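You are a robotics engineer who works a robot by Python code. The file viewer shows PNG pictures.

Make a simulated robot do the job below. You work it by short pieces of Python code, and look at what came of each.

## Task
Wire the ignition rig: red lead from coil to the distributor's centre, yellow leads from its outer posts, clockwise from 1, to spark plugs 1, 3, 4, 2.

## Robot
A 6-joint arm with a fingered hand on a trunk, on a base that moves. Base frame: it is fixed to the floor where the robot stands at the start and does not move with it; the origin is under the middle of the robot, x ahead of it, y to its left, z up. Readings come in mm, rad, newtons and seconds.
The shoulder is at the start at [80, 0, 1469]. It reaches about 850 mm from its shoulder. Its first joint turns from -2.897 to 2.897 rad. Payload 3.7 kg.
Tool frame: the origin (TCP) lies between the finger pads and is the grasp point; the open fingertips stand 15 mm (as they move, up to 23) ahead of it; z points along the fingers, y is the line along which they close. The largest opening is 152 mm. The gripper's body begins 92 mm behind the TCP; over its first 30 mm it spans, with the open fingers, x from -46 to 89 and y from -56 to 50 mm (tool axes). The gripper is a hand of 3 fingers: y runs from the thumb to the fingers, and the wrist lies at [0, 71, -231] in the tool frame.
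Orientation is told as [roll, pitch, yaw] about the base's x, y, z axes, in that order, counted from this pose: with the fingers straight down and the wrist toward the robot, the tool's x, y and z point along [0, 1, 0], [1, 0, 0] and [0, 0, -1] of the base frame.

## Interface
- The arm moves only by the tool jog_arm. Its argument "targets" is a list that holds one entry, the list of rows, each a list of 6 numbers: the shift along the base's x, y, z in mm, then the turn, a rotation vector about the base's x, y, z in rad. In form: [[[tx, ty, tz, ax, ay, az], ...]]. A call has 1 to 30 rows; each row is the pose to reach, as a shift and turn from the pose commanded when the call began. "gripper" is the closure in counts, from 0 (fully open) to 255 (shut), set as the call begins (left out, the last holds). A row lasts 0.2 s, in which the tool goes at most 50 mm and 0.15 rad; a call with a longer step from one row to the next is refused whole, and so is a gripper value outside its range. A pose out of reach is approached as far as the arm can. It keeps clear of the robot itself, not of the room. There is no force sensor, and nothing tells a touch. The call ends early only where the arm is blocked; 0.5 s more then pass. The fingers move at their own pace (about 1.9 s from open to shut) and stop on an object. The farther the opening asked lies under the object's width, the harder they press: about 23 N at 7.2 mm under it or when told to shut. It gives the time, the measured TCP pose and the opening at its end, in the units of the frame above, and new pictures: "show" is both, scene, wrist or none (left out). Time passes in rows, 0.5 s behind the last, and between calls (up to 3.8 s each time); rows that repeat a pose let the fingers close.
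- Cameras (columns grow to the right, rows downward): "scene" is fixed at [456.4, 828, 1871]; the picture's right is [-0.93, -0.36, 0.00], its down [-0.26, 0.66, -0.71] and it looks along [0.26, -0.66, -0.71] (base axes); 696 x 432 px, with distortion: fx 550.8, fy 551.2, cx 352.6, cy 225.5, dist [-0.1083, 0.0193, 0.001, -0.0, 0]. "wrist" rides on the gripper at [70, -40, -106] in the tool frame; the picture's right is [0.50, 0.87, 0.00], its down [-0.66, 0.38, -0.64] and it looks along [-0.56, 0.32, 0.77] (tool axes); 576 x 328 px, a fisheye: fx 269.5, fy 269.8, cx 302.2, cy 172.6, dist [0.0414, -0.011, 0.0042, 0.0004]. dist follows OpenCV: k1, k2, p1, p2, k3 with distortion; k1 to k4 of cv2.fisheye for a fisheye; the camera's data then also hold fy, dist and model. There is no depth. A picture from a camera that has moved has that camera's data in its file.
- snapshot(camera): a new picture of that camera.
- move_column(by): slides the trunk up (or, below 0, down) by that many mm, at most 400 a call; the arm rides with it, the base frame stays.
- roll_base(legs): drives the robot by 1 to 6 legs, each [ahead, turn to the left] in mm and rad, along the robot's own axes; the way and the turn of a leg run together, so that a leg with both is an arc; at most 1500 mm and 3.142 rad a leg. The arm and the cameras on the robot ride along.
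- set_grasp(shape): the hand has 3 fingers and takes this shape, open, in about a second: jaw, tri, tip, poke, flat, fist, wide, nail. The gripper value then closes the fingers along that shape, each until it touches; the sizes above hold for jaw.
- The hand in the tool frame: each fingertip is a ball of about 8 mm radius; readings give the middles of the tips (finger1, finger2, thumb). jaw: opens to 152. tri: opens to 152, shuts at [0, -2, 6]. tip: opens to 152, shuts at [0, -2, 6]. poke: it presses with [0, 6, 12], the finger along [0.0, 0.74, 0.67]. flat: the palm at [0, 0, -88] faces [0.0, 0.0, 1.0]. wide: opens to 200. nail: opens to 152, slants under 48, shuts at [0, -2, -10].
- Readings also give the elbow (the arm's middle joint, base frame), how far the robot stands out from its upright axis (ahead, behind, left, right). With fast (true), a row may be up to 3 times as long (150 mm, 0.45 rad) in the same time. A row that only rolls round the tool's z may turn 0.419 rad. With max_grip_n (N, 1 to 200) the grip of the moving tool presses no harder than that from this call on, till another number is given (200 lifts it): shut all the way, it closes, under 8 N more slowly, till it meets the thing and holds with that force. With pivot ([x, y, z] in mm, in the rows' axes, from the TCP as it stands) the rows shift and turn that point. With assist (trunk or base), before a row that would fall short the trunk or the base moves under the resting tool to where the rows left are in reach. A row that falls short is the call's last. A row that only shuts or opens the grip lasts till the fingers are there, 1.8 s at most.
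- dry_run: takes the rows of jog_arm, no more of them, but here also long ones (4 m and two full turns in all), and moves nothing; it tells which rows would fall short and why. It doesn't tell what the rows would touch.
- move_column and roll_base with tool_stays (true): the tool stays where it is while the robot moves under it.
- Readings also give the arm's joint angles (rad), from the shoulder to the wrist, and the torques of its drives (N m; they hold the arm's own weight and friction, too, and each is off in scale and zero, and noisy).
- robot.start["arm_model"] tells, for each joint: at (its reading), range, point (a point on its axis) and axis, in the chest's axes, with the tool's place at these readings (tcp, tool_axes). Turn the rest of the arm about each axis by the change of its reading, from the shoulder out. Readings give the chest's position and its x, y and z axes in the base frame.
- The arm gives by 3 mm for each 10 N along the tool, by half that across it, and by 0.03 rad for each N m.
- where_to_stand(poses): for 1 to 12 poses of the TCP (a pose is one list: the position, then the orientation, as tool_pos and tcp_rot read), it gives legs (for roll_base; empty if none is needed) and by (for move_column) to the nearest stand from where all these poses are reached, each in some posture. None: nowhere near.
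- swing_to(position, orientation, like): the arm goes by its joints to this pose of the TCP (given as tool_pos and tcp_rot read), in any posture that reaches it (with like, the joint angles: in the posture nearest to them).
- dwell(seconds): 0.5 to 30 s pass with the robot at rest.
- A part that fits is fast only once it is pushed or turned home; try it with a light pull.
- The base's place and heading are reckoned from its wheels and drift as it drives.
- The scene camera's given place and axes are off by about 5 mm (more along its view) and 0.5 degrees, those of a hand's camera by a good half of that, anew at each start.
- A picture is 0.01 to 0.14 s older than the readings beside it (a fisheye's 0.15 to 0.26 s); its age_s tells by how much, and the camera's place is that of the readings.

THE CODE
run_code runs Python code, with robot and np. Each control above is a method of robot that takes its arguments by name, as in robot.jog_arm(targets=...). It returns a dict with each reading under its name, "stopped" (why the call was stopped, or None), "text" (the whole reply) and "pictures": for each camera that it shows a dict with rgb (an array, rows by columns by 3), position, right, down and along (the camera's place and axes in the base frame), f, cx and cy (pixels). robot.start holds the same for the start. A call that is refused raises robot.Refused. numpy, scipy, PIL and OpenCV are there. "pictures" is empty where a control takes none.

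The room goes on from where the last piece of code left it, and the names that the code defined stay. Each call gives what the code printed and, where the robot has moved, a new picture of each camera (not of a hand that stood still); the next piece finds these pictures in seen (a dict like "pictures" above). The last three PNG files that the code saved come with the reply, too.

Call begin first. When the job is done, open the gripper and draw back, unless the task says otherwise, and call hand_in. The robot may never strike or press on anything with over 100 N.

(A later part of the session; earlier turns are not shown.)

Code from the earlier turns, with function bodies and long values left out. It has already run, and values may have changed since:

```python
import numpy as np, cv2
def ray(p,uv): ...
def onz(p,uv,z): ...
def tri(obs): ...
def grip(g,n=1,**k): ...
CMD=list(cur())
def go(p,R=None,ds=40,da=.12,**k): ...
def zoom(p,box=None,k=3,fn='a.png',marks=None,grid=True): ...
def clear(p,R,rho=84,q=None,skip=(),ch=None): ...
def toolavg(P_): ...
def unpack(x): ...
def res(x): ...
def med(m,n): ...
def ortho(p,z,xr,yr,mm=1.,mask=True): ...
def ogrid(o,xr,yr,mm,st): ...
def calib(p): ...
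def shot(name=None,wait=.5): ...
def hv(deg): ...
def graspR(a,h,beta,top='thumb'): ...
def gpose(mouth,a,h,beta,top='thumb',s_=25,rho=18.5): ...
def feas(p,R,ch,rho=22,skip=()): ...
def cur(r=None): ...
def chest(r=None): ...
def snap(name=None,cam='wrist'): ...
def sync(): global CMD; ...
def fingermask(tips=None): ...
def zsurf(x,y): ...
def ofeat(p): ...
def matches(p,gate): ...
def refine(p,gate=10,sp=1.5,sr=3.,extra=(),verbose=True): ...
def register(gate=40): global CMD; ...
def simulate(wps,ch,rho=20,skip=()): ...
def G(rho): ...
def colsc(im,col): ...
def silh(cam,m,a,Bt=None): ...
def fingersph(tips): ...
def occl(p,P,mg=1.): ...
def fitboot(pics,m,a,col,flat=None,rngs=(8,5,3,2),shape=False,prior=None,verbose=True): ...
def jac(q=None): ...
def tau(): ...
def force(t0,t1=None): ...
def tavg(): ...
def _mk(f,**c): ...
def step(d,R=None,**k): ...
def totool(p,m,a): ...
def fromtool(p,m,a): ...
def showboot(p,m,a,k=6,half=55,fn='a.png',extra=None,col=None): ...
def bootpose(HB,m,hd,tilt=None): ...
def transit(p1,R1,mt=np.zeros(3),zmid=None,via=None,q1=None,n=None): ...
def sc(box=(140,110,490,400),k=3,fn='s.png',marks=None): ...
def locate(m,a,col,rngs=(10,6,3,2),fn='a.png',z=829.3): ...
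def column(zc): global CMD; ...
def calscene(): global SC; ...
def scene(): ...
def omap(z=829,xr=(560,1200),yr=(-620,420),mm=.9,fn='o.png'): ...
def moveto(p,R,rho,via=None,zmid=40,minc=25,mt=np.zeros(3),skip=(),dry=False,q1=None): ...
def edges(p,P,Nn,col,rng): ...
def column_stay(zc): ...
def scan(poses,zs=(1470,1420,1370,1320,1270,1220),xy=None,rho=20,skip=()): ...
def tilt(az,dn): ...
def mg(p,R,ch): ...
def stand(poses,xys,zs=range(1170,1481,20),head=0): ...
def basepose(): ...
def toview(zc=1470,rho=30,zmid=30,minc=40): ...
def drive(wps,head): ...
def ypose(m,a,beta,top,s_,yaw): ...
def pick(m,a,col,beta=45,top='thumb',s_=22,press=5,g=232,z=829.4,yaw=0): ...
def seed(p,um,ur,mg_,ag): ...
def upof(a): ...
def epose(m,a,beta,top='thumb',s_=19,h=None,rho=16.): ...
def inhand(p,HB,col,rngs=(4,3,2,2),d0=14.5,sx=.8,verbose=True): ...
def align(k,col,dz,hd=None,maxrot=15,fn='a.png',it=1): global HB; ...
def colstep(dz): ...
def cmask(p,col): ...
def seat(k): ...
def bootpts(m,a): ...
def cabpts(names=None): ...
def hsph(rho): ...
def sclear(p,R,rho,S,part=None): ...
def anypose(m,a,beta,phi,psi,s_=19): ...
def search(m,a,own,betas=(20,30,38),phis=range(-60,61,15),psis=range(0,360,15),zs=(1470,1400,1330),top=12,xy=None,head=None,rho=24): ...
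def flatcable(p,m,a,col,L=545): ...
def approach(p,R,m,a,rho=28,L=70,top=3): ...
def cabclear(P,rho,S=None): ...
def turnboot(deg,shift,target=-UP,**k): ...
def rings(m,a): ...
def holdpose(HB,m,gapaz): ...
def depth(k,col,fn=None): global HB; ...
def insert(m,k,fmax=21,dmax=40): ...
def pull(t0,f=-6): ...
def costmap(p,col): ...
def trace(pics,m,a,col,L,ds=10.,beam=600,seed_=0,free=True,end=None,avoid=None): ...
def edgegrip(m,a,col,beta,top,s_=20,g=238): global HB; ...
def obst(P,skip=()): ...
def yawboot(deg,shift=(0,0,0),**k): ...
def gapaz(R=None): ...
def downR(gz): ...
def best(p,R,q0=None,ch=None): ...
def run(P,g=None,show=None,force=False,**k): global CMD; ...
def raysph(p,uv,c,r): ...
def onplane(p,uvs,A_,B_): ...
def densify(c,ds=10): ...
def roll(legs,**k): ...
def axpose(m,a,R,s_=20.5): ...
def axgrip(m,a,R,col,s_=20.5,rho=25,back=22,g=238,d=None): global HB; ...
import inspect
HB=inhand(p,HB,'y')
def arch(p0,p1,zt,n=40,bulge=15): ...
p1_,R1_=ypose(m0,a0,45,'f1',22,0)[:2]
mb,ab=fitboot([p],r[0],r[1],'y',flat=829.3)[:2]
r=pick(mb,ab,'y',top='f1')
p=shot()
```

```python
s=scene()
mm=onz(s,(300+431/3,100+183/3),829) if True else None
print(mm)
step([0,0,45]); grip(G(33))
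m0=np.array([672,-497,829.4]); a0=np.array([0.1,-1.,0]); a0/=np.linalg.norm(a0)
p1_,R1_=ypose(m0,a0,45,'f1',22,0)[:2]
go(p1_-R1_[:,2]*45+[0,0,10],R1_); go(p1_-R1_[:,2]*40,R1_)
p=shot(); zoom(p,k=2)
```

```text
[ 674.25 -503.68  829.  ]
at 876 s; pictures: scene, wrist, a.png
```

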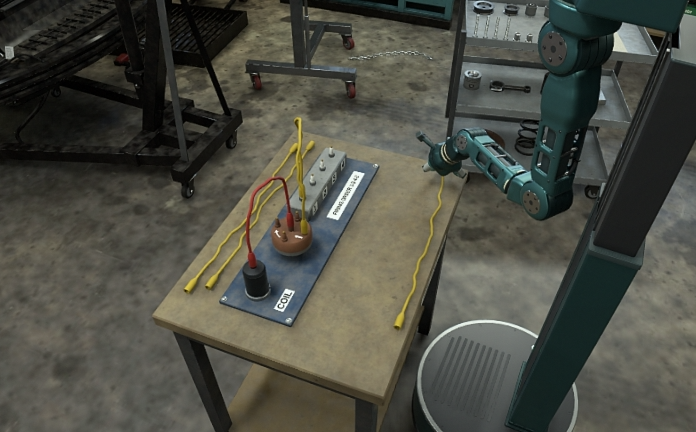

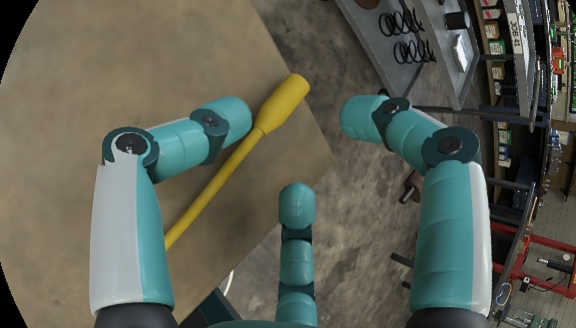

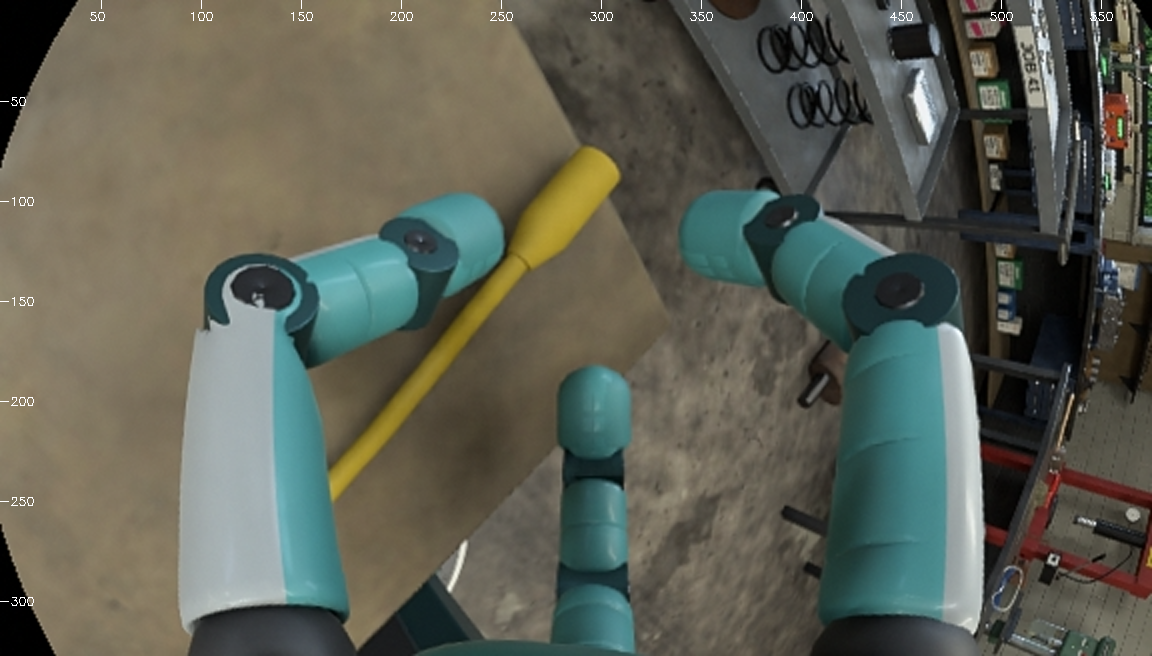

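```python
mb,ab=fitboot([p],np.array([674,-503,829.3]),a0,'y',flat=829.3)[:2]
r=pick(mb,ab,'y',top='f1',g=230)
def tips(): 
    return np.round(shot()['tips'],1).tolist()
step([0,0,2]); print(tips())
for i in range(2):
    step(ab*18,ds=6); print(tips())
p=shot(); zoom(p,k=2)
```

```text
boot [ 670.95 -495.91  829.3 ] [ 0.2  -0.98 -0.  ] az -78.5 n [47] res 0.09 
numpy/_core/fromnumeric.py:3860: RuntimeWarning: Mean of empty slice.
  return _methods._mean(a, axis=axis, dtype=dtype,
numpy/_core/_methods.py:144: RuntimeWarning: invalid value encountered in scalar divide
  ret = ret.dtype.type(ret / rcount)
refine n 0 d [0. 0. 0. 0. 0. 0.] res nan tcp shift [0. 0. 0.]
boot [ 670.71 -495.76  829.4 ] [ 0.2  -0.98 -0.  ] az -78.5 n [35] res 0.13 
off [-11.49   1.13   0.9 ]
press [-0.31  3.32  9.48] cmd-want [0. 0. 1.]
20.0 [[5.3, 2.7, 0.2], [-14.4, 8.7, 4.5], [-0.4, -14.7, 4.0]] [ 0.17 -1.05  5.43]
[[3.9, 1.6, -0.1], [-13.1, 8.1, 4.7], [-0.1, -14.1, 4.5]]
[[3.2, 1.8, -0.6], [-12.2, 7.4, 3.3], [0.6, -12.7, 3.9]]
[[6.7, 4.7, 1.8], [-13.0, 7.8, 4.0], [0.3, -13.7, 4.6]]
at 886 s; pictures: scene, wrist, a.png
```

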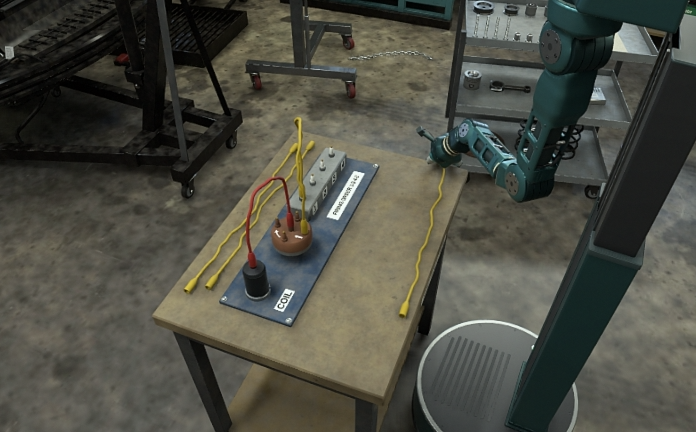

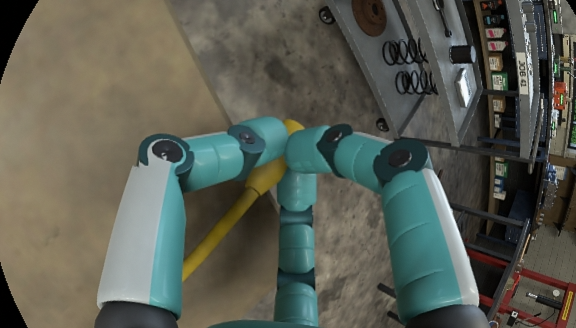

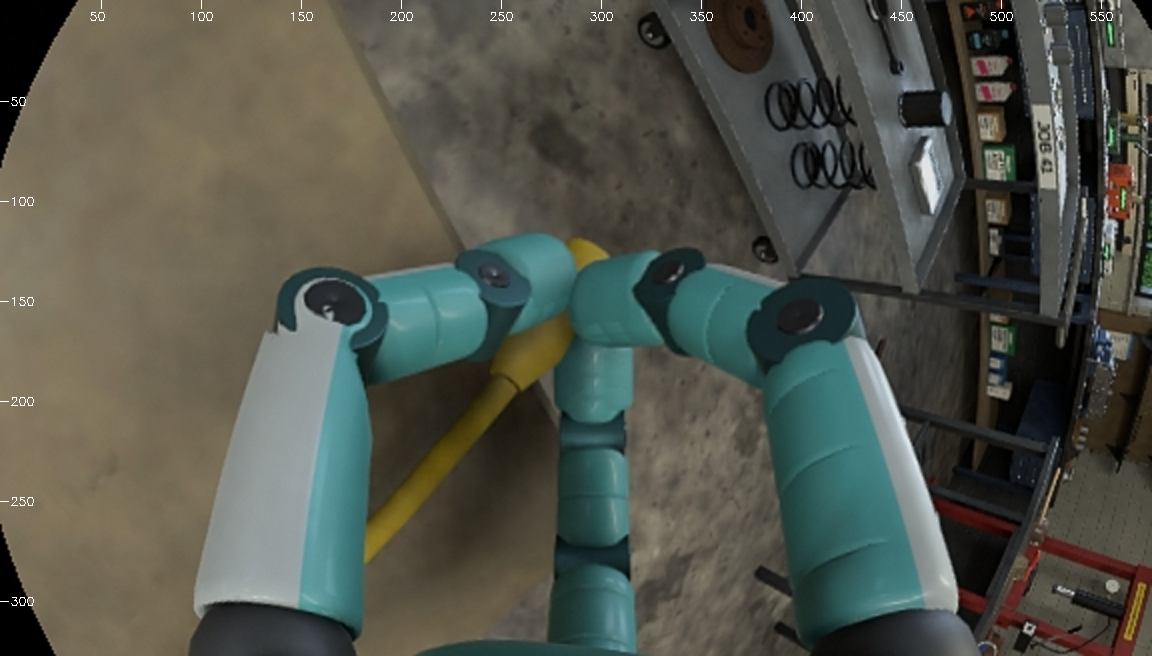

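```python
for i in range(2):
    step(ab*14,ds=5); print(tips())
p=shot(); zoom(p,k=2)
```

```text
[[8.3, 4.3, 4.2], [-10.5, 6.1, 3.4], [0.1, -11.1, 3.9]]
[[12.7, 8.1, 5.9], [-14.4, 8.6, 6.6], [0.3, -15.6, 6.1]]
at 890 s; pictures: scene, wrist, a.png
```

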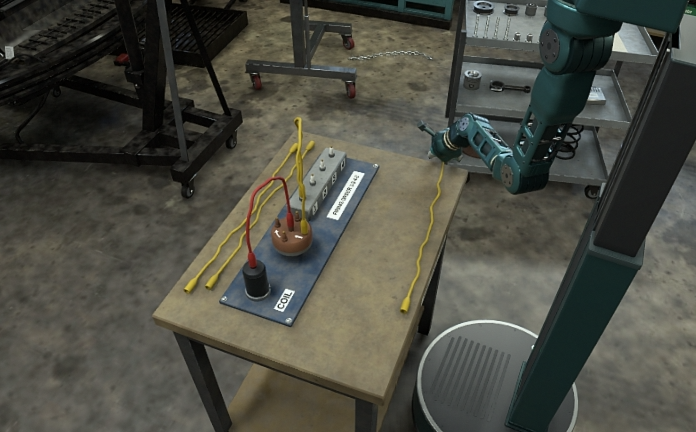

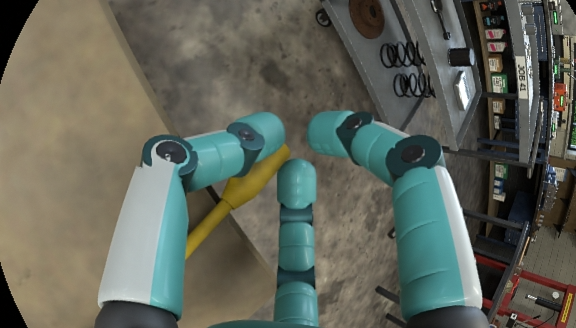

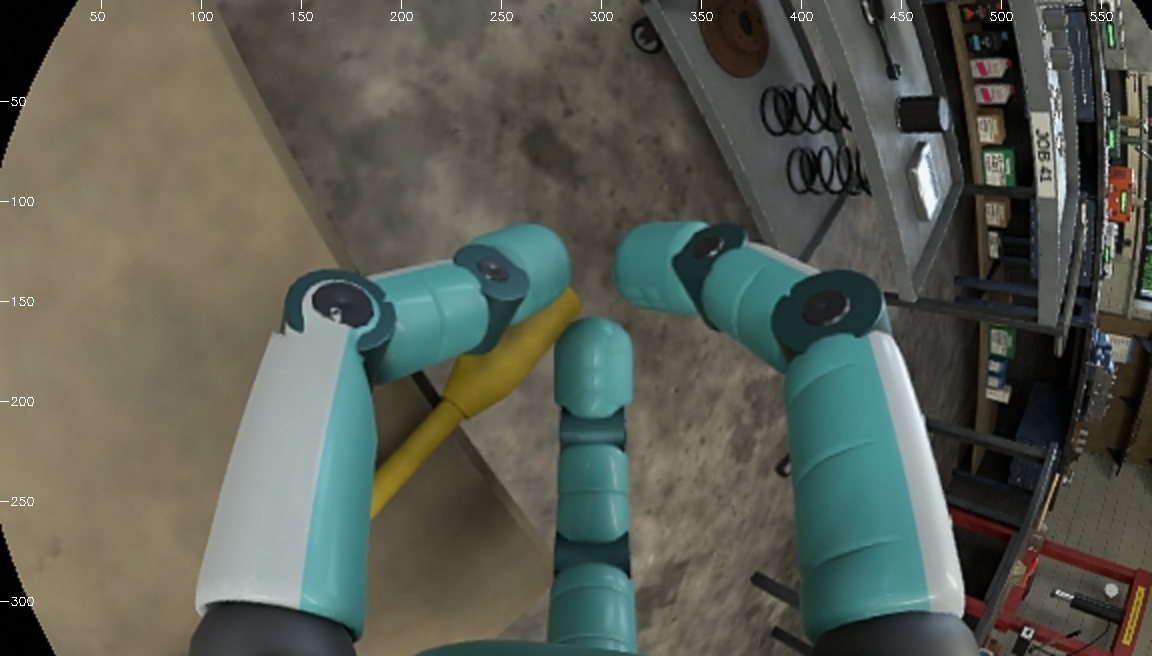

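```python
step([0,8,12]); grip(G(34)); step([0,10,5]); p=shot()
m1=mb+ab*47-[0,0,3]
m2,a2_=fitboot([p],m1,ab,'y')[:2]; showboot(p,m2,a2_,col='y',half=70,k=4); zoom(p,k=2,fn='b.png')
for be in (50,45,40,35,30):
    pe,Re=epose(m2,a2_,be,'f1',19)[:2]
    print(be,np.round(pe),clear(pe,Re,25),clear(pe,Re,16))
```

```text
boot [ 680.42 -544.55  821.92] [ 0.15 -0.98 -0.11] az -81.4 n [49] res 0.08 
50 [ 677. -523.  833.] (np.float64(-4.1), 'table') (np.float64(-0.7), 'table')
45 [ 677. -522.  831.] (np.float64(-6.5), 'table') (np.float64(-3.1), 'table')
40 [ 677. -522.  830.] (np.float64(-8.2), 'table') (np.float64(-5.5), 'table')
35 [ 677. -522.  829.] (np.float64(-10.0), 'table') (np.float64(-7.7), 'table')
30 [ 677. -521.  829.] (np.float64(-12.4), 'table') (np.float64(-9.7), 'table')
at 893 s; pictures: scene, wrist, a.png, b.png
```

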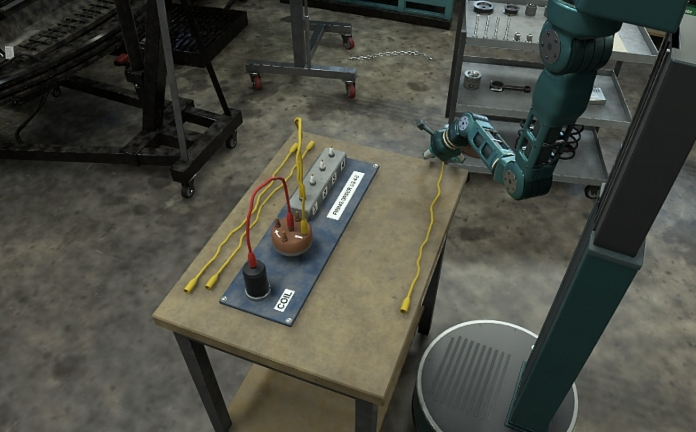

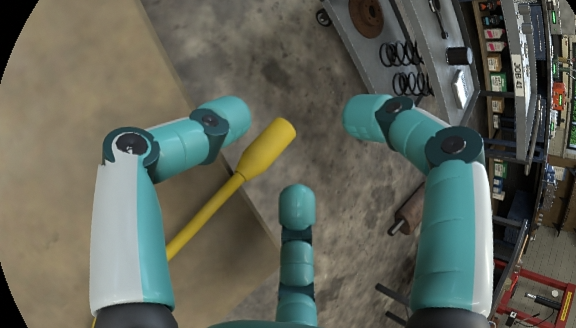

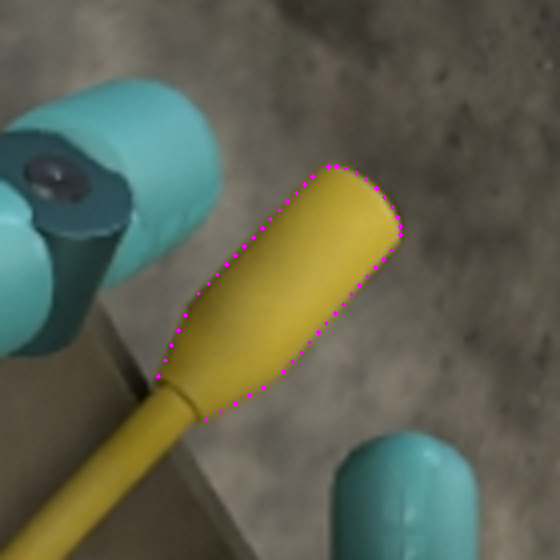

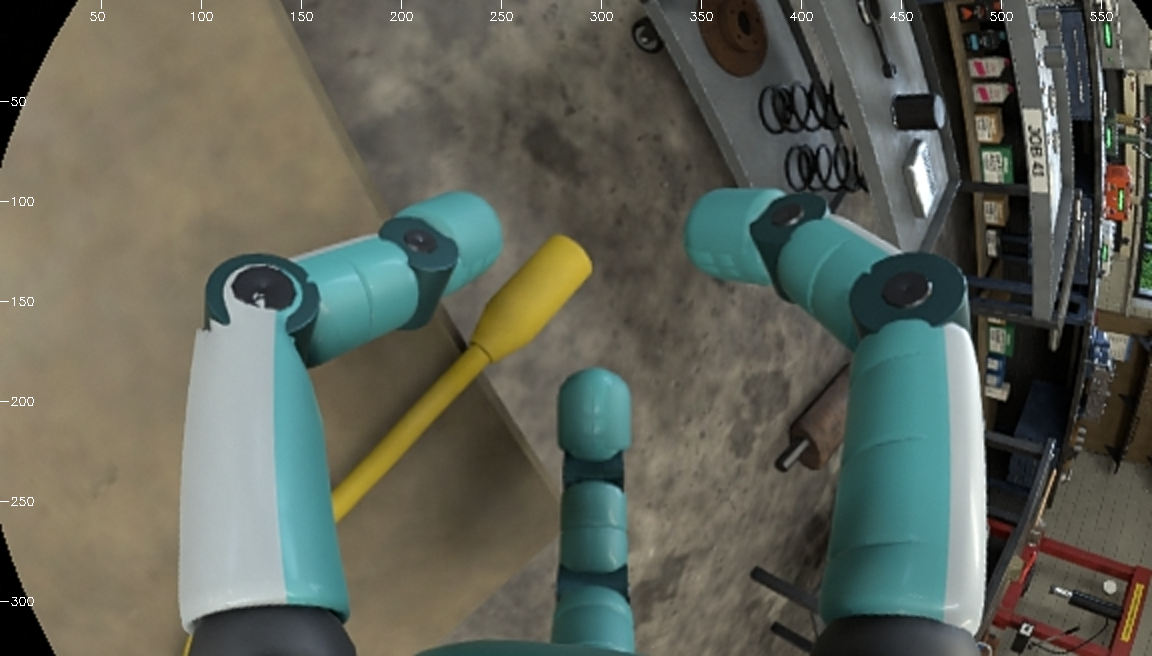

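```python
print([ (r_,G(r_)) for r_ in (10,11,12,14,16,20)])
step([-5,50,8]); p=shot(); zoom(p,k=2)
def ymask(rgb):
    f=rgb.astype(float); r_,g_,b_=f[...,0],f[...,1],f[...,2]
    return (b_<0.45*g_)&(g_>0.68*r_)&(g_<1.02*r_)&(r_>60)
def cableon(p,z,box):
    mk=ymask(p['rgb']); v,u=np.nonzero(mk)
    W=np.array([onz(p,(a_,b_),z) for a_,b_ in zip(u,v)])
    k=(W[:,0]>box[0])&(W[:,0]<box[1])&(W[:,1]>box[2])&(W[:,1]<box[3]); return W[k]
W=cableon(p,824.3,(620,720,-500,-380))
for y in range(-495,-385,10):
    k=abs(W[:,1]-y)<3
    if k.sum(): print(y,k.sum(),np.round([W[k,0].min(),W[k,0].mean(),W[k,0].max()],1))
```

```text
[(10, 248), (11, 245), (12, 242), (14, 235), (16, 228), (20, 215)]
-495 88 [668.3 672.4 676.3]
-485 96 [666.7 670.7 674.6]
-475 105 [665.1 669.2 673.5]
-465 108 [663.3 667.3 671.3]
-455 113 [661.8 666.  670.1]
-445 127 [659.9 664.4 668.7]
-435 120 [659.1 663.3 667.3]
-425 124 [658.8 662.8 666.6]
-415 131 [658.1 662.3 666.2]
-405 129 [658.3 662.2 666. ]
-395 36 [658.5 660.7 664. ]
at 894 s; pictures: scene, wrist, a.png
```

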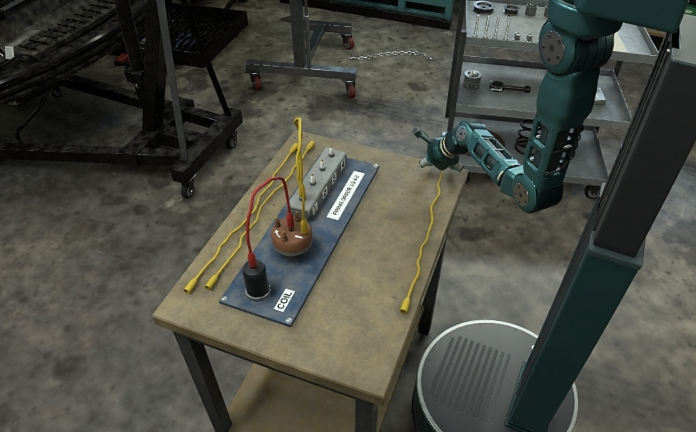

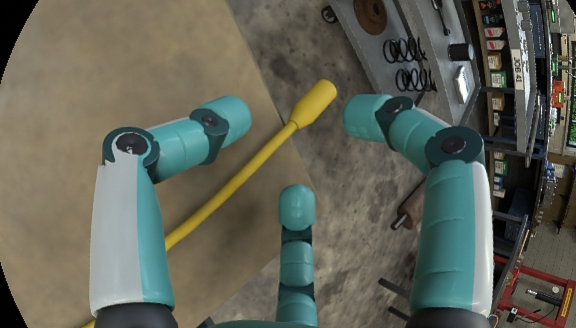

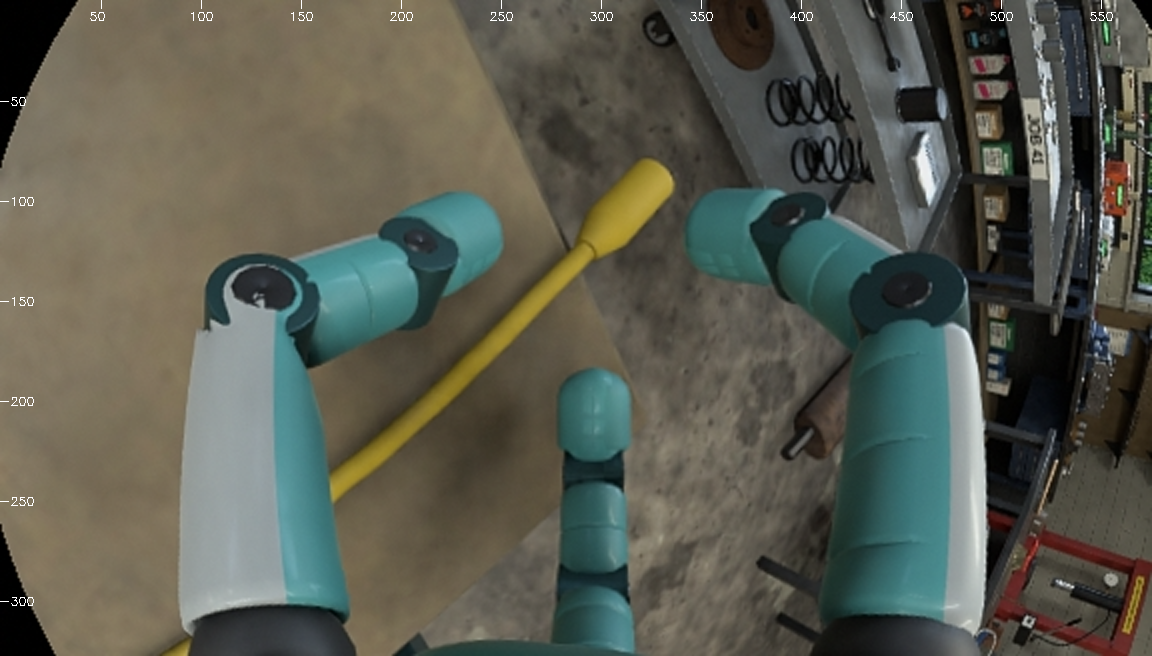

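```python
def cabpinch(c,R,g=247,rho0=16,lower=('f2','th')):
    ang={'f1':30,'f2':150,'th':270}
    def mid(rho): return np.mean([[rho*np.cos(np.radians(ang[k])),rho*np.sin(np.radians(ang[k])),5.3] for k in lower],0)
    grip(G(rho0))
    pt=np.array([c[0],c[1],829.0])-R@mid(12); 
    z0=829.0-(R@mid(rho0))[2]
    go(np.r_[pt[:2],z0+20],R); go(np.r_[pt[:2],z0+7],R,ds=6)
    t0=tau()
    for dz in (4,2,0.5,-1,-2.5,-4,-5.5):
        go(np.r_[pt[:2],z0+dz],R); F=force(t0); print(dz,np.round(F,1),end=' | ')
        if F[2]>2.5: break
    grip(g); F=force(t0); print('\nclosed',np.round(F,1),tips())
    return t0
t0=cabpinch([663.8,-440],CMD[1].copy()); p=shot(); zoom(p,k=2)
```

```text
4 [ 0.8 -1.   0.8] | 2 [1.  0.1 7.2] | 
closed [ 1.8 -0.3  0.9] [[8.6, 5.3, 6.2], [-8.6, 5.5, 6.1], [-0.1, -9.0, 4.2]]
at 901 s; pictures: scene, wrist, a.png
```

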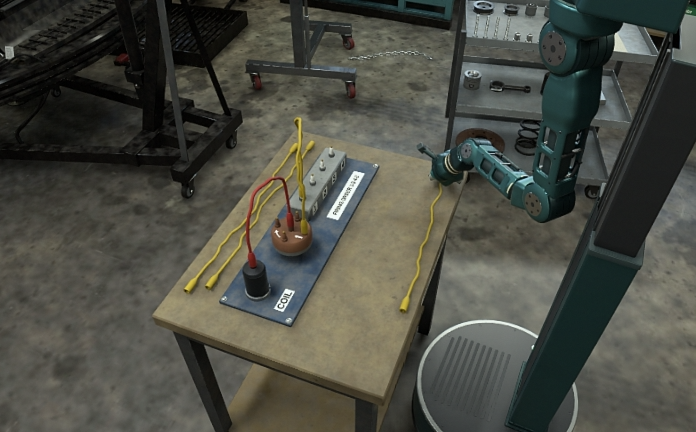

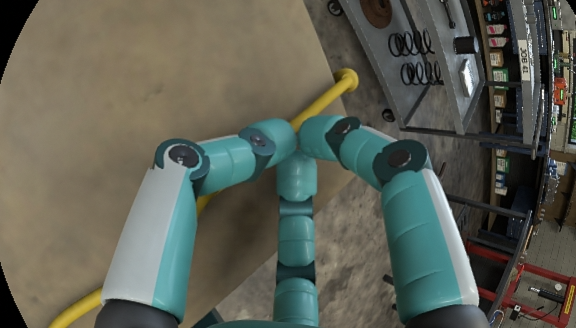

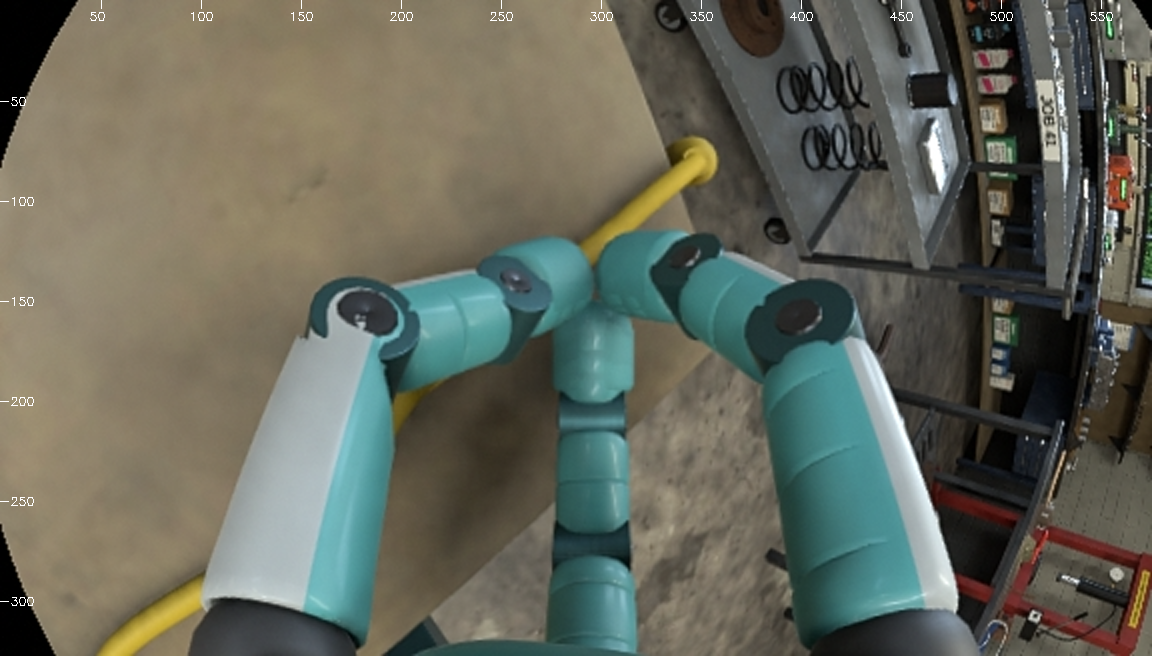

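```python
grip(G(22)); step([0,0,25]); grip(G(34)); pA=shot(); zoom(pA,k=2,fn='b.png'); step([5,-70,0]); p=shot(); zoom(p,k=2); sc((300,100,560,380))
```

```text
at 907 s; pictures: scene, wrist, b.png, a.png, s.png
```

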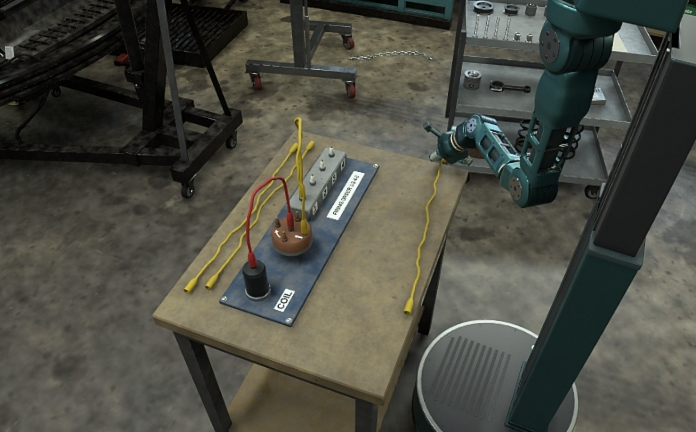

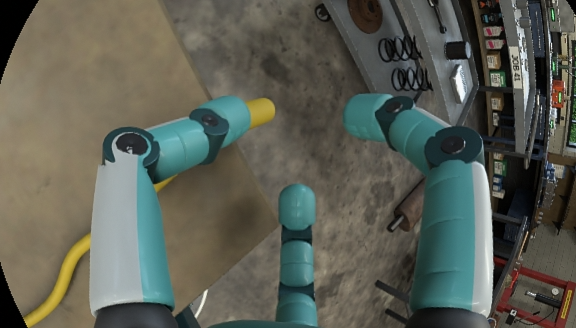

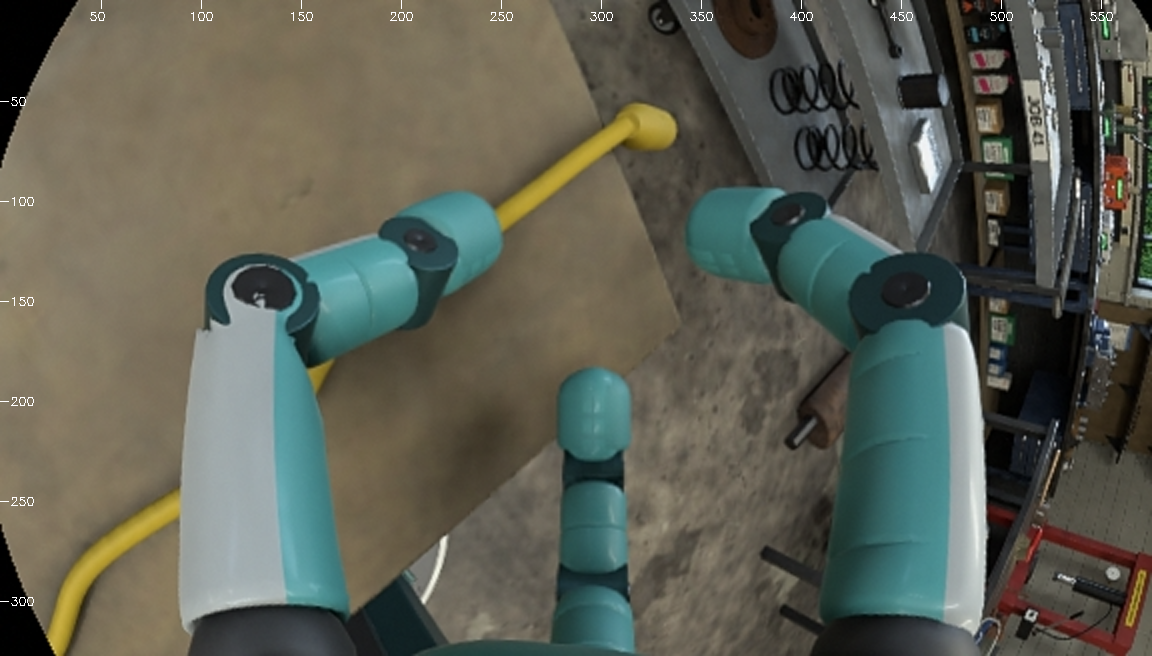

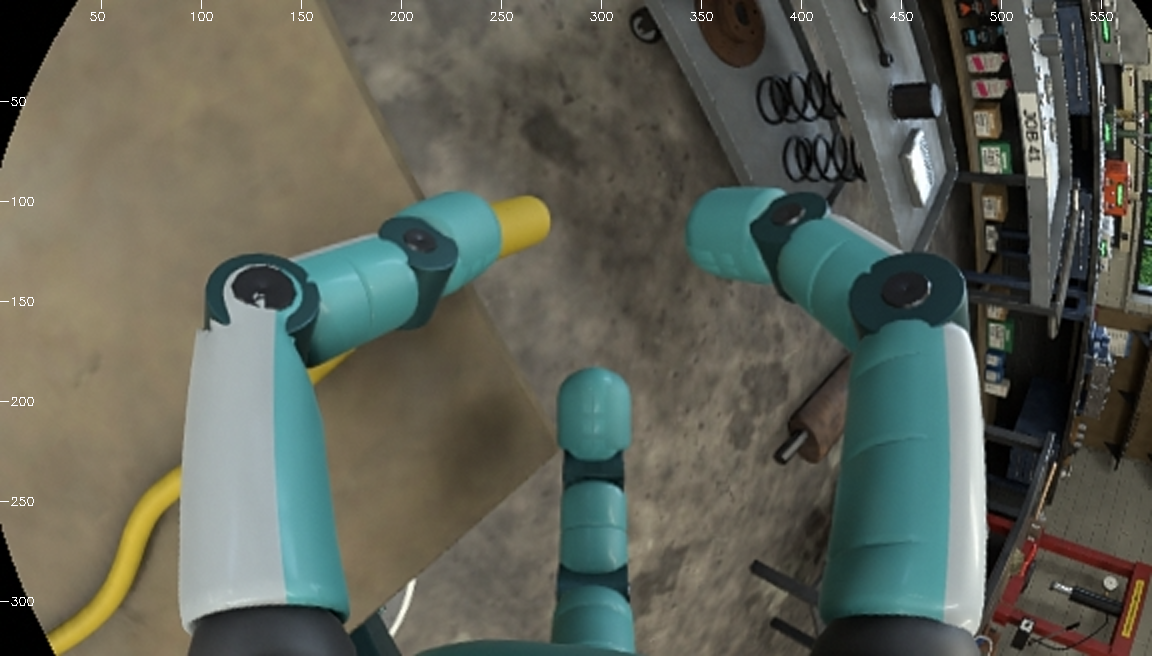

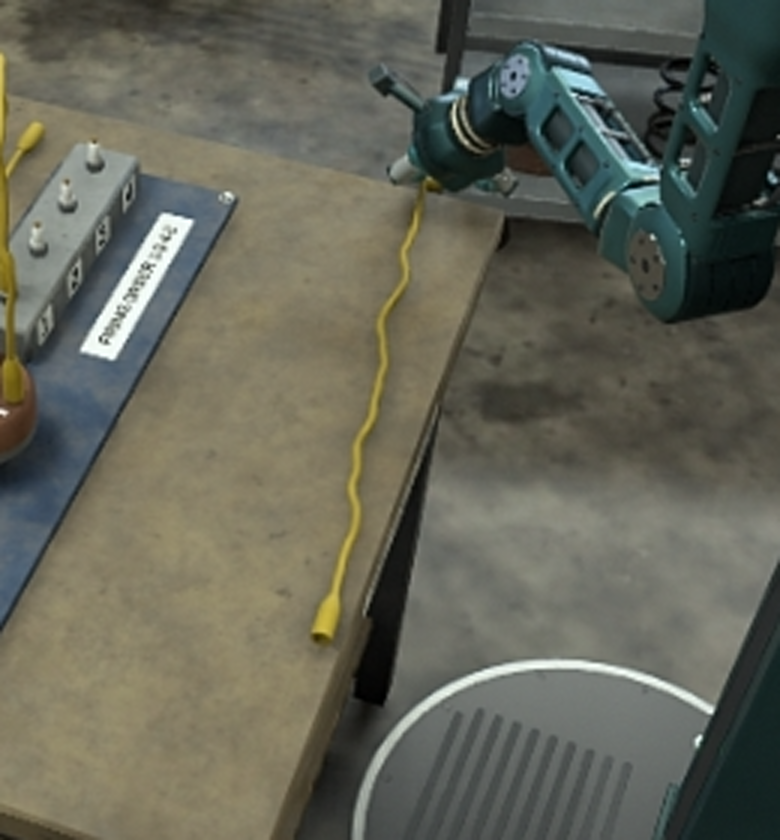

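```python
pB=p
step([15,15,0]); pC=shot(); zoom(pC,k=3,box=(180,20,400,220),fn='b.png')
root=tri([pA,pC],[(630/2,122/2),None]) if False else None
zoom(pA,k=4,box=(250,20,400,130),fn='a.png')
```

```text
at 908 s; pictures: scene, wrist, b.png, a.png
```

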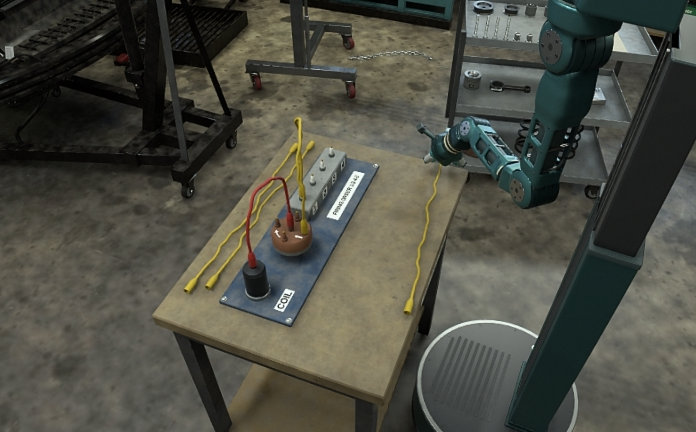

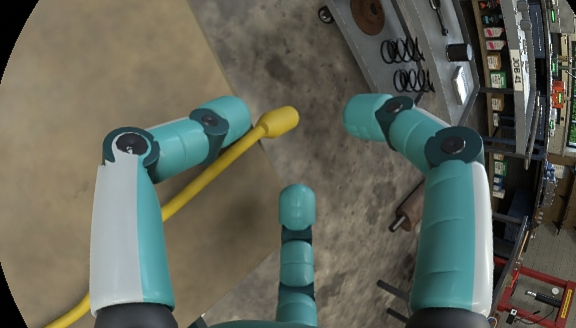

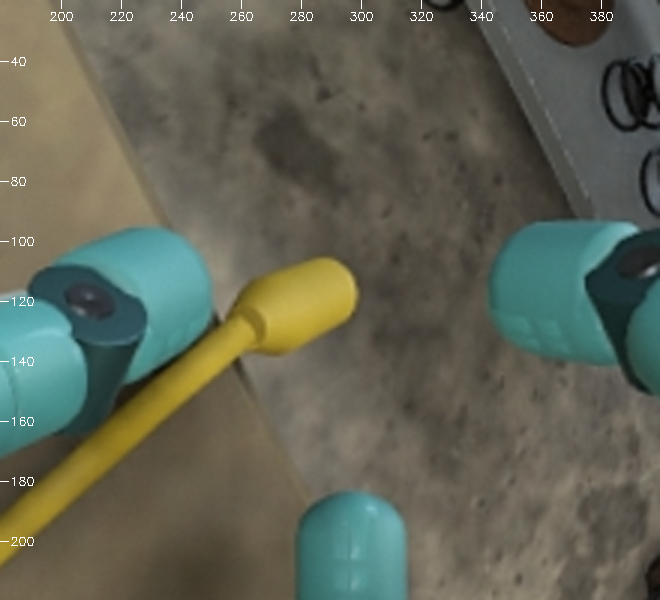

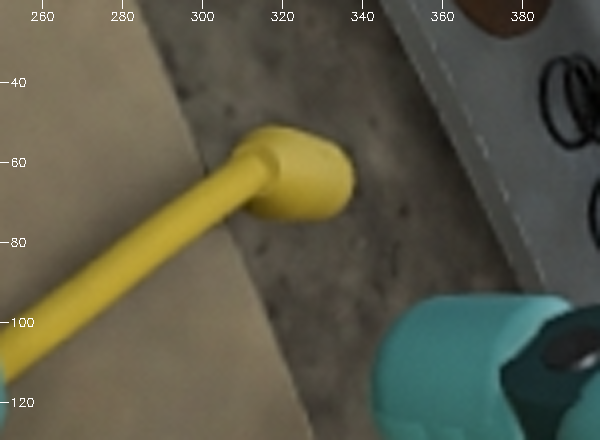

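```python
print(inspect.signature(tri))
def tri2(pics,uvs):
    A=np.zeros((3,3)); b=np.zeros(3)
    for p_,uv in zip(pics,uvs):
        r_=ray(p_,uv); d=np.array(r_[1] if isinstance(r_,tuple) else r_,float).ravel(); d/=np.linalg.norm(d); o=np.array(p_['position'],float)
        M=np.eye(3)-np.outer(d,d); A+=M; b+=M@o
    return np.linalg.solve(A,b)
rt=tri2([pA,pC],[(314,61),(262,129)]); mo=tri2([pA,pC,pB],[(329,65),(290,116),(266,110)])
print(rt,mo,np.linalg.norm(mo-rt))
a_=(mo-rt)/np.linalg.norm(mo-rt)
mb,ab=fitboot([pA,pB,pC],rt+43*a_,a_,'y')[:2]; showboot(pC,mb,ab,col='y')
for be in (0,10,20,30):
    pe,Re=epose(mb,ab,max(be,1),'f1',19)[:2]
    print(be,np.round(pe),np.round(Re[:,2],2),clear(pe,Re,25),clear(pe,Re,16),feas(pe,Re))
```

```text
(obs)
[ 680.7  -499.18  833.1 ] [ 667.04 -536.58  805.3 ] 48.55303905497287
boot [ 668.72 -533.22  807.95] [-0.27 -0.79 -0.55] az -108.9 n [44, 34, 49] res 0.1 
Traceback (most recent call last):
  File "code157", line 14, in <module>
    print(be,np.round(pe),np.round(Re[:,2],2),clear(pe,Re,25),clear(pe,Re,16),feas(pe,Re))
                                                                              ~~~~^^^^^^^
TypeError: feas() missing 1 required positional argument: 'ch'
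at 908 s; pictures: a.png
```

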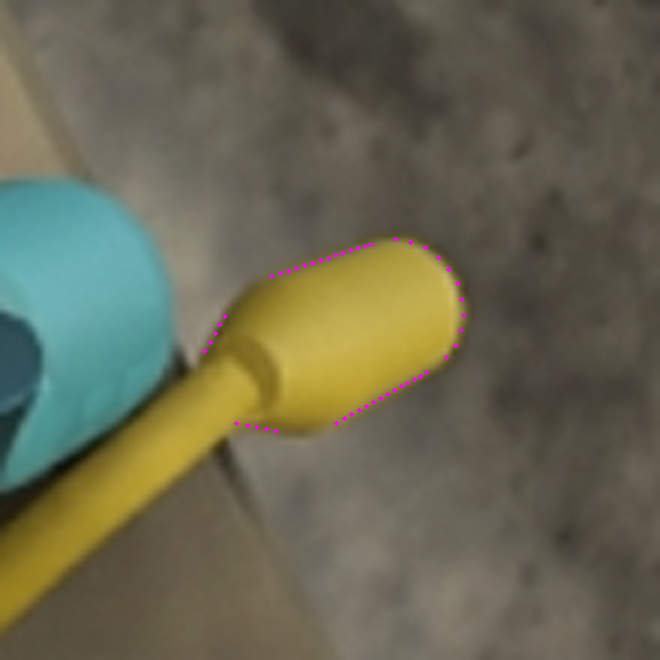

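```python
for p_,uvs in ((pA,[(285,22),(296,51),(310,83),(322,115)]),(pC,[(200,25),(222,70),(262,148),(280,180)])):
    print([np.round(onz(p_,uv,821.)[:2],1).tolist() for uv in uvs])
for be in (20,30,38,45):
  for s_ in (17,20):
    pe,Re=epose(mb,ab,be,'f1',s_)[:2]
    print(be,s_,np.round(pe),np.round(Re[:,2],2),clear(pe,Re,22),clear(pe,Re,16))
W=cableon(pC,824.3,(620,720,-500,-380)); W2=cableon(pA,824.3,(620,720,-500,-300))
c_,*_=trace([pA,pB,pC,scene()],mb,ab,'y',200); print(np.round(c_))
```

```text
[[711.9, -498.6], [690.7, -497.7], [665.9, -498.6], [640.2, -498.1]]
[[748.8, -498.6], [720.0, -498.6], [666.0, -498.9], [639.5, -499.8]]
20 17 [ 674. -517.  822.] [-0.19 -0.57 -0.8 ] (np.float64(-14.4), 'table') (np.float64(-13.1), 'table')
20 20 [ 675. -514.  824.] [-0.19 -0.57 -0.8 ] (np.float64(-13.7), 'table') (np.float64(-11.4), 'table')
30 17 [ 674. -518.  824.] [-0.15 -0.43 -0.89] (np.float64(-11.5), 'table') (np.float64(-9.9), 'table')
30 20 [ 675. -515.  825.] [-0.15 -0.43 -0.89] (np.float64(-11.7), 'table') (np.float64(-9.9), 'table')
38 17 [ 674. -519.  825.] [-0.11 -0.31 -0.95] (np.float64(-10.7), 'table') (np.float64(-7.2), 'table')
38 20 [ 674. -517.  826.] [-0.11 -0.31 -0.95] (np.float64(-9.1), 'table') (np.float64(-8.3), 'table')
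45 17 [ 673. -520.  825.] [-0.07 -0.2  -0.98] (np.float64(-8.3), 'table') (np.float64(-6.3), 'table')
45 20 [ 674. -518.  827.] [-0.07 -0.2  -0.98] (np.float64(-8.5), 'table') (np.float64(-6.2), 'table')
trace cost/pt/view 1.58 end [ 701.09 -376.18  976.83] [-0.21  0.62  0.75] top 977.0
[[ 680. -499.  831.]
 [ 681. -490.  835.]
 [ 682. -481.  840.]
 [ 682. -472.  845.]
 [ 682. -464.  850.]
 [ 684. -455.  855.]
 [ 685. -447.  861.]
 [ 686. -440.  867.]
 [ 687. -434.  875.]
 [ 688. -428.  883.]
 [ 690. -423.  892.]
 [ 691. -420.  901.]
 [ 692. -416.  910.]
 [ 695. -412.  919.]
 [ 698. -409.  928.]
 [ 700. -404.  937.]
 [ 702. -400.  946.]
 [ 704. -395.  954.]
 [ 705. -389.  962.]
 [ 703. -382.  969.]
 [ 701. -376.  977.]]
at 908 s; pictures: none, as the robot has not moved
```

```python
step([45,25,0]); pD=shot(); zoom(pD,k=2)
step([-105,0,0]); pE=shot(); zoom(pE,k=2,fn='b.png'); sE=scene()
c_,*_=trace([pA,pC,pD,pE,sE],mb,ab,'y',200); print(np.round(c_))
```

```text
trace cost/pt/view 1.6 end [ 664.63 -302.37  827.75] [0.07 1.   0.03] top 833.0
[[ 680. -499.  831.]
 [ 678. -489.  832.]
 [ 677. -480.  833.]
 [ 676. -470.  831.]
 [ 676. -460.  829.]
 [ 675. -450.  828.]
 [ 674. -440.  827.]
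 [ 673. -430.  827.]
 [ 673. -420.  827.]
 [ 672. -410.  827.]
 [ 671. -400.  826.]
 [ 669. -391.  825.]
 [ 666. -381.  825.]
 [ 663. -372.  823.]
 [ 662. -362.  824.]
 [ 660. -352.  824.]
 [ 660. -342.  825.]
 [ 661. -332.  826.]
 [ 662. -322.  826.]
 [ 664. -312.  827.]
 [ 665. -302.  828.]]
at 911 s; pictures: scene, wrist, a.png, b.png
```

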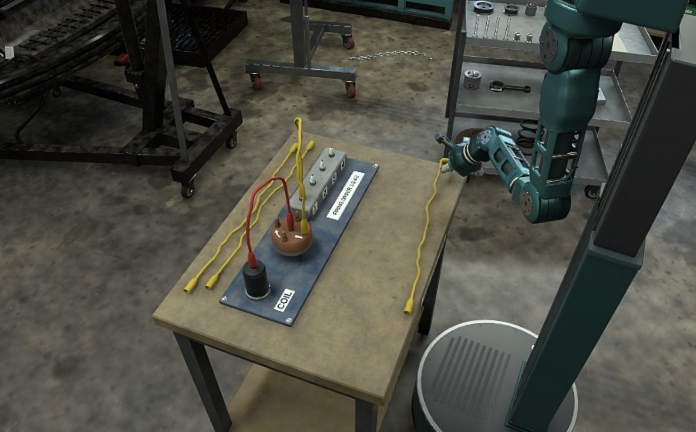

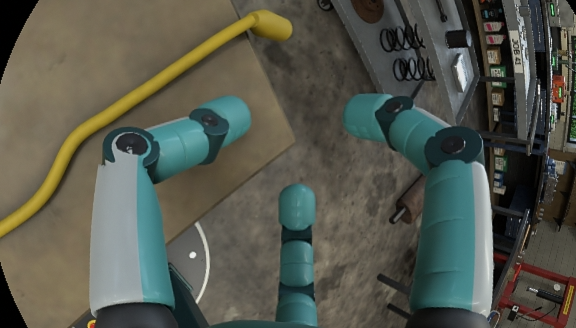

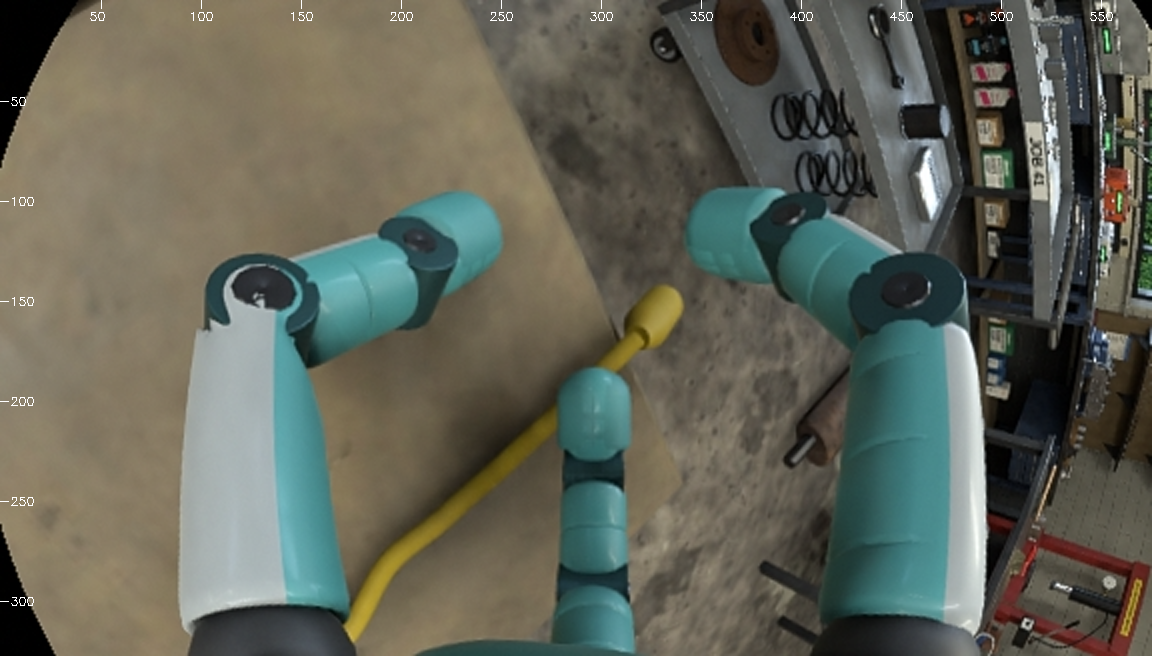

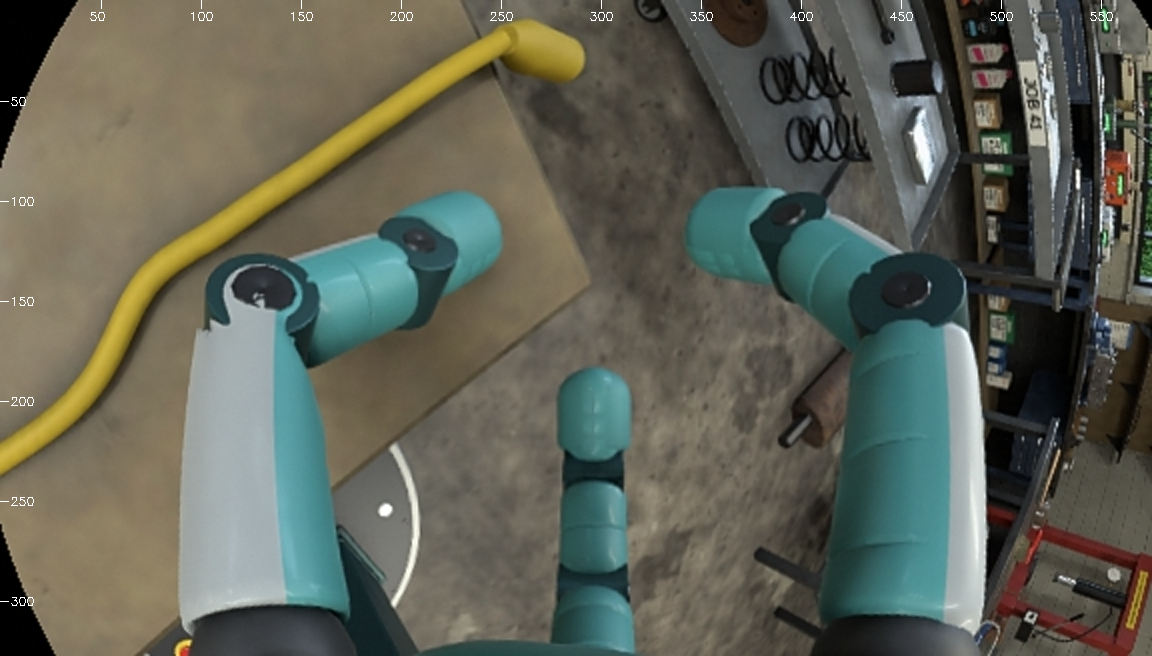

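```python
print(onz(sE,(408,313),829))
Rv=downR(190); pv=np.array([675.5,-477,835.])
scan([(pv+[0,0,50],Rv),(pv,Rv),(pv+[10,-75,20],Rv),(pv+[10,-85,-30],downR(195)),(pv+[10,-85,-30],downR(205))],zs=(1470,1420,1370,1320,1270))
print(moveto(pv+[0,0,45],Rv,30,dry=True,minc=15,zmid=10))
```

```text
[607.51  76.52 829.  ]
1470 ['0.57/1.4/50', '0.61/1.1/0', '0.74/0.8/36', '   --   ', '   --   ']
1420 ['0.51/1.6/50', '0.57/1.4/0', '0.66/1.1/36', '0.58/0.6/17', '0.33/0.4/23']
1370 ['0.36/1.7/50', '0.51/1.6/0', '0.50/1.3/36', '0.63/1.0/17', '0.54/0.9/23']
1320 ['0.22/1.9/50', '0.36/1.7/0', '0.36/1.5/36', '0.47/1.2/17', '0.38/1.1/23']
1270 ['0.08/1.9/50', '0.22/1.9/0', '0.23/1.6/36', '0.33/1.4/17', '0.24/1.3/23']
moveto 14 (np.float64(0.13), np.float64(0.13), (np.float64(25.8), 'table'))
[(array([ 627.58, -470.95,  869.94]), array([[ 0.58, -0.8 ,  0.13],
       [-0.56, -0.51, -0.66],
       [ 0.59,  0.31, -0.74]])), (array([ 631.27, -471.42,  873.06]), array([[ 0.55, -0.83,  0.11],
       [-0.61, -0.49, -0.62],
       [ 0.57,  0.27, -0.78]])), (array([ 634.96, -471.88,  875.71]), array([[ 0.52, -0.85,  0.1 ],
       [-0.66, -0.48, -0.58],
       [ 0.53,  0.23, -0.81]])), (array([ 638.64, -472.35,  877.98]), array([[ 0.49, -0.87,  0.09],
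       [-0.71, -0.46, -0.53],
       [ 0.5 ,  0.2 , -0.84]])), (array([ 642.33, -472.82,  879.9 ]), array([[ 0.46, -0.88,  0.07],
       [-0.76, -0.44, -0.48],
       [ 0.46,  0.17, -0.87]])), (array([ 646.02, -473.28,  881.47]), array([[ 0.43, -0.9 ,  0.06],
       [-0.8 , -0.41, -0.43],
       [ 0.42,  0.13, -0.9 ]])), (array([ 649.7 , -473.75,  882.69]), array([[ 0.4 , -0.92,  0.05],
       [-0.84, -0.39, -0.38],
       [ 0.37,  0.11, -0.92]])), (array([ 653.39, -474.21,  883.56]), array([[ 0.36, -0.93,  0.04],
       [-0.87, -0.36, -0.33],
       [ 0.32,  0.08, -0.94]])), (array([ 657.07, -474.68,  884.07]), array([[ 0.33, -0.94,  0.04],
       [-0.9 , -0.33, -0.28],
       [ 0.27,  0.06, -0.96]])), (array([ 660.76, -475.14,  884.24]), array([[ 0.3 , -0.95,  0.03],
       [-0.93, -0.3 , -0.22],
       [ 0.22,  0.04, -0.97]])), (array([ 664.45, -475.61,  884.05]), array([[ 0.27, -0.96,  0.02],
       [-0.95, -0.27, -0.17],
       [ 0.17,  0.03, -0.99]])), (array([ 668.13, -476.07,  883.48]), array([[ 0.24, -0.97,  0.01],
       [-0.97, -0.24, -0.11],
       [ 0.11,  0.01, -0.99]])), (array([ 671.82, -476.54,  882.45]), array([[ 0.21, -0.98,  0.01],
       [-0.98, -0.21, -0.06],
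       [ 0.06,  0.01, -1.  ]])), (array([ 675.5, -477. ,  880. ]), array([[ 0.17, -0.98,  0.  ],
       [-0.98, -0.17,  0.  ],
       [ 0.  ,  0.  , -1.  ]]))]
at 911 s; pictures: none, as the robot has not moved
```

```python
step([0,0,55]); column(1370)
moveto(pv+[0,0,45],Rv,30,minc=15,zmid=10); grip(G(28)); pF=shot(); 
go(pv+[0,0,16],Rv); p=shot(); zoom(p,k=2)
m3,a3=fitboot([pF,p],mb,ab,'y')[:2]
c_,*_=trace([pF,p,pD,pE],mb,ab,'y',80); print(np.round(c_))
```

```text
moveto 14 (np.float64(0.14), np.float64(0.12), (np.float64(29.0), 'table'))
boot [ 669.27 -534.22  809.93] [-0.28 -0.77 -0.58] az -110.1 n [49, 49] res 0.16 
trace cost/pt/view 0.35 end [ 670.85 -420.8   825.64] [0.03 1.   0.04] top 831.0
[[ 680. -499.  831.]
 [ 679. -489.  830.]
 [ 677. -480.  828.]
 [ 675. -470.  827.]
 [ 673. -460.  826.]
 [ 671. -451.  824.]
 [ 671. -441.  824.]
 [ 671. -431.  825.]
 [ 671. -421.  826.]]
at 918 s; pictures: scene, wrist, a.png
```

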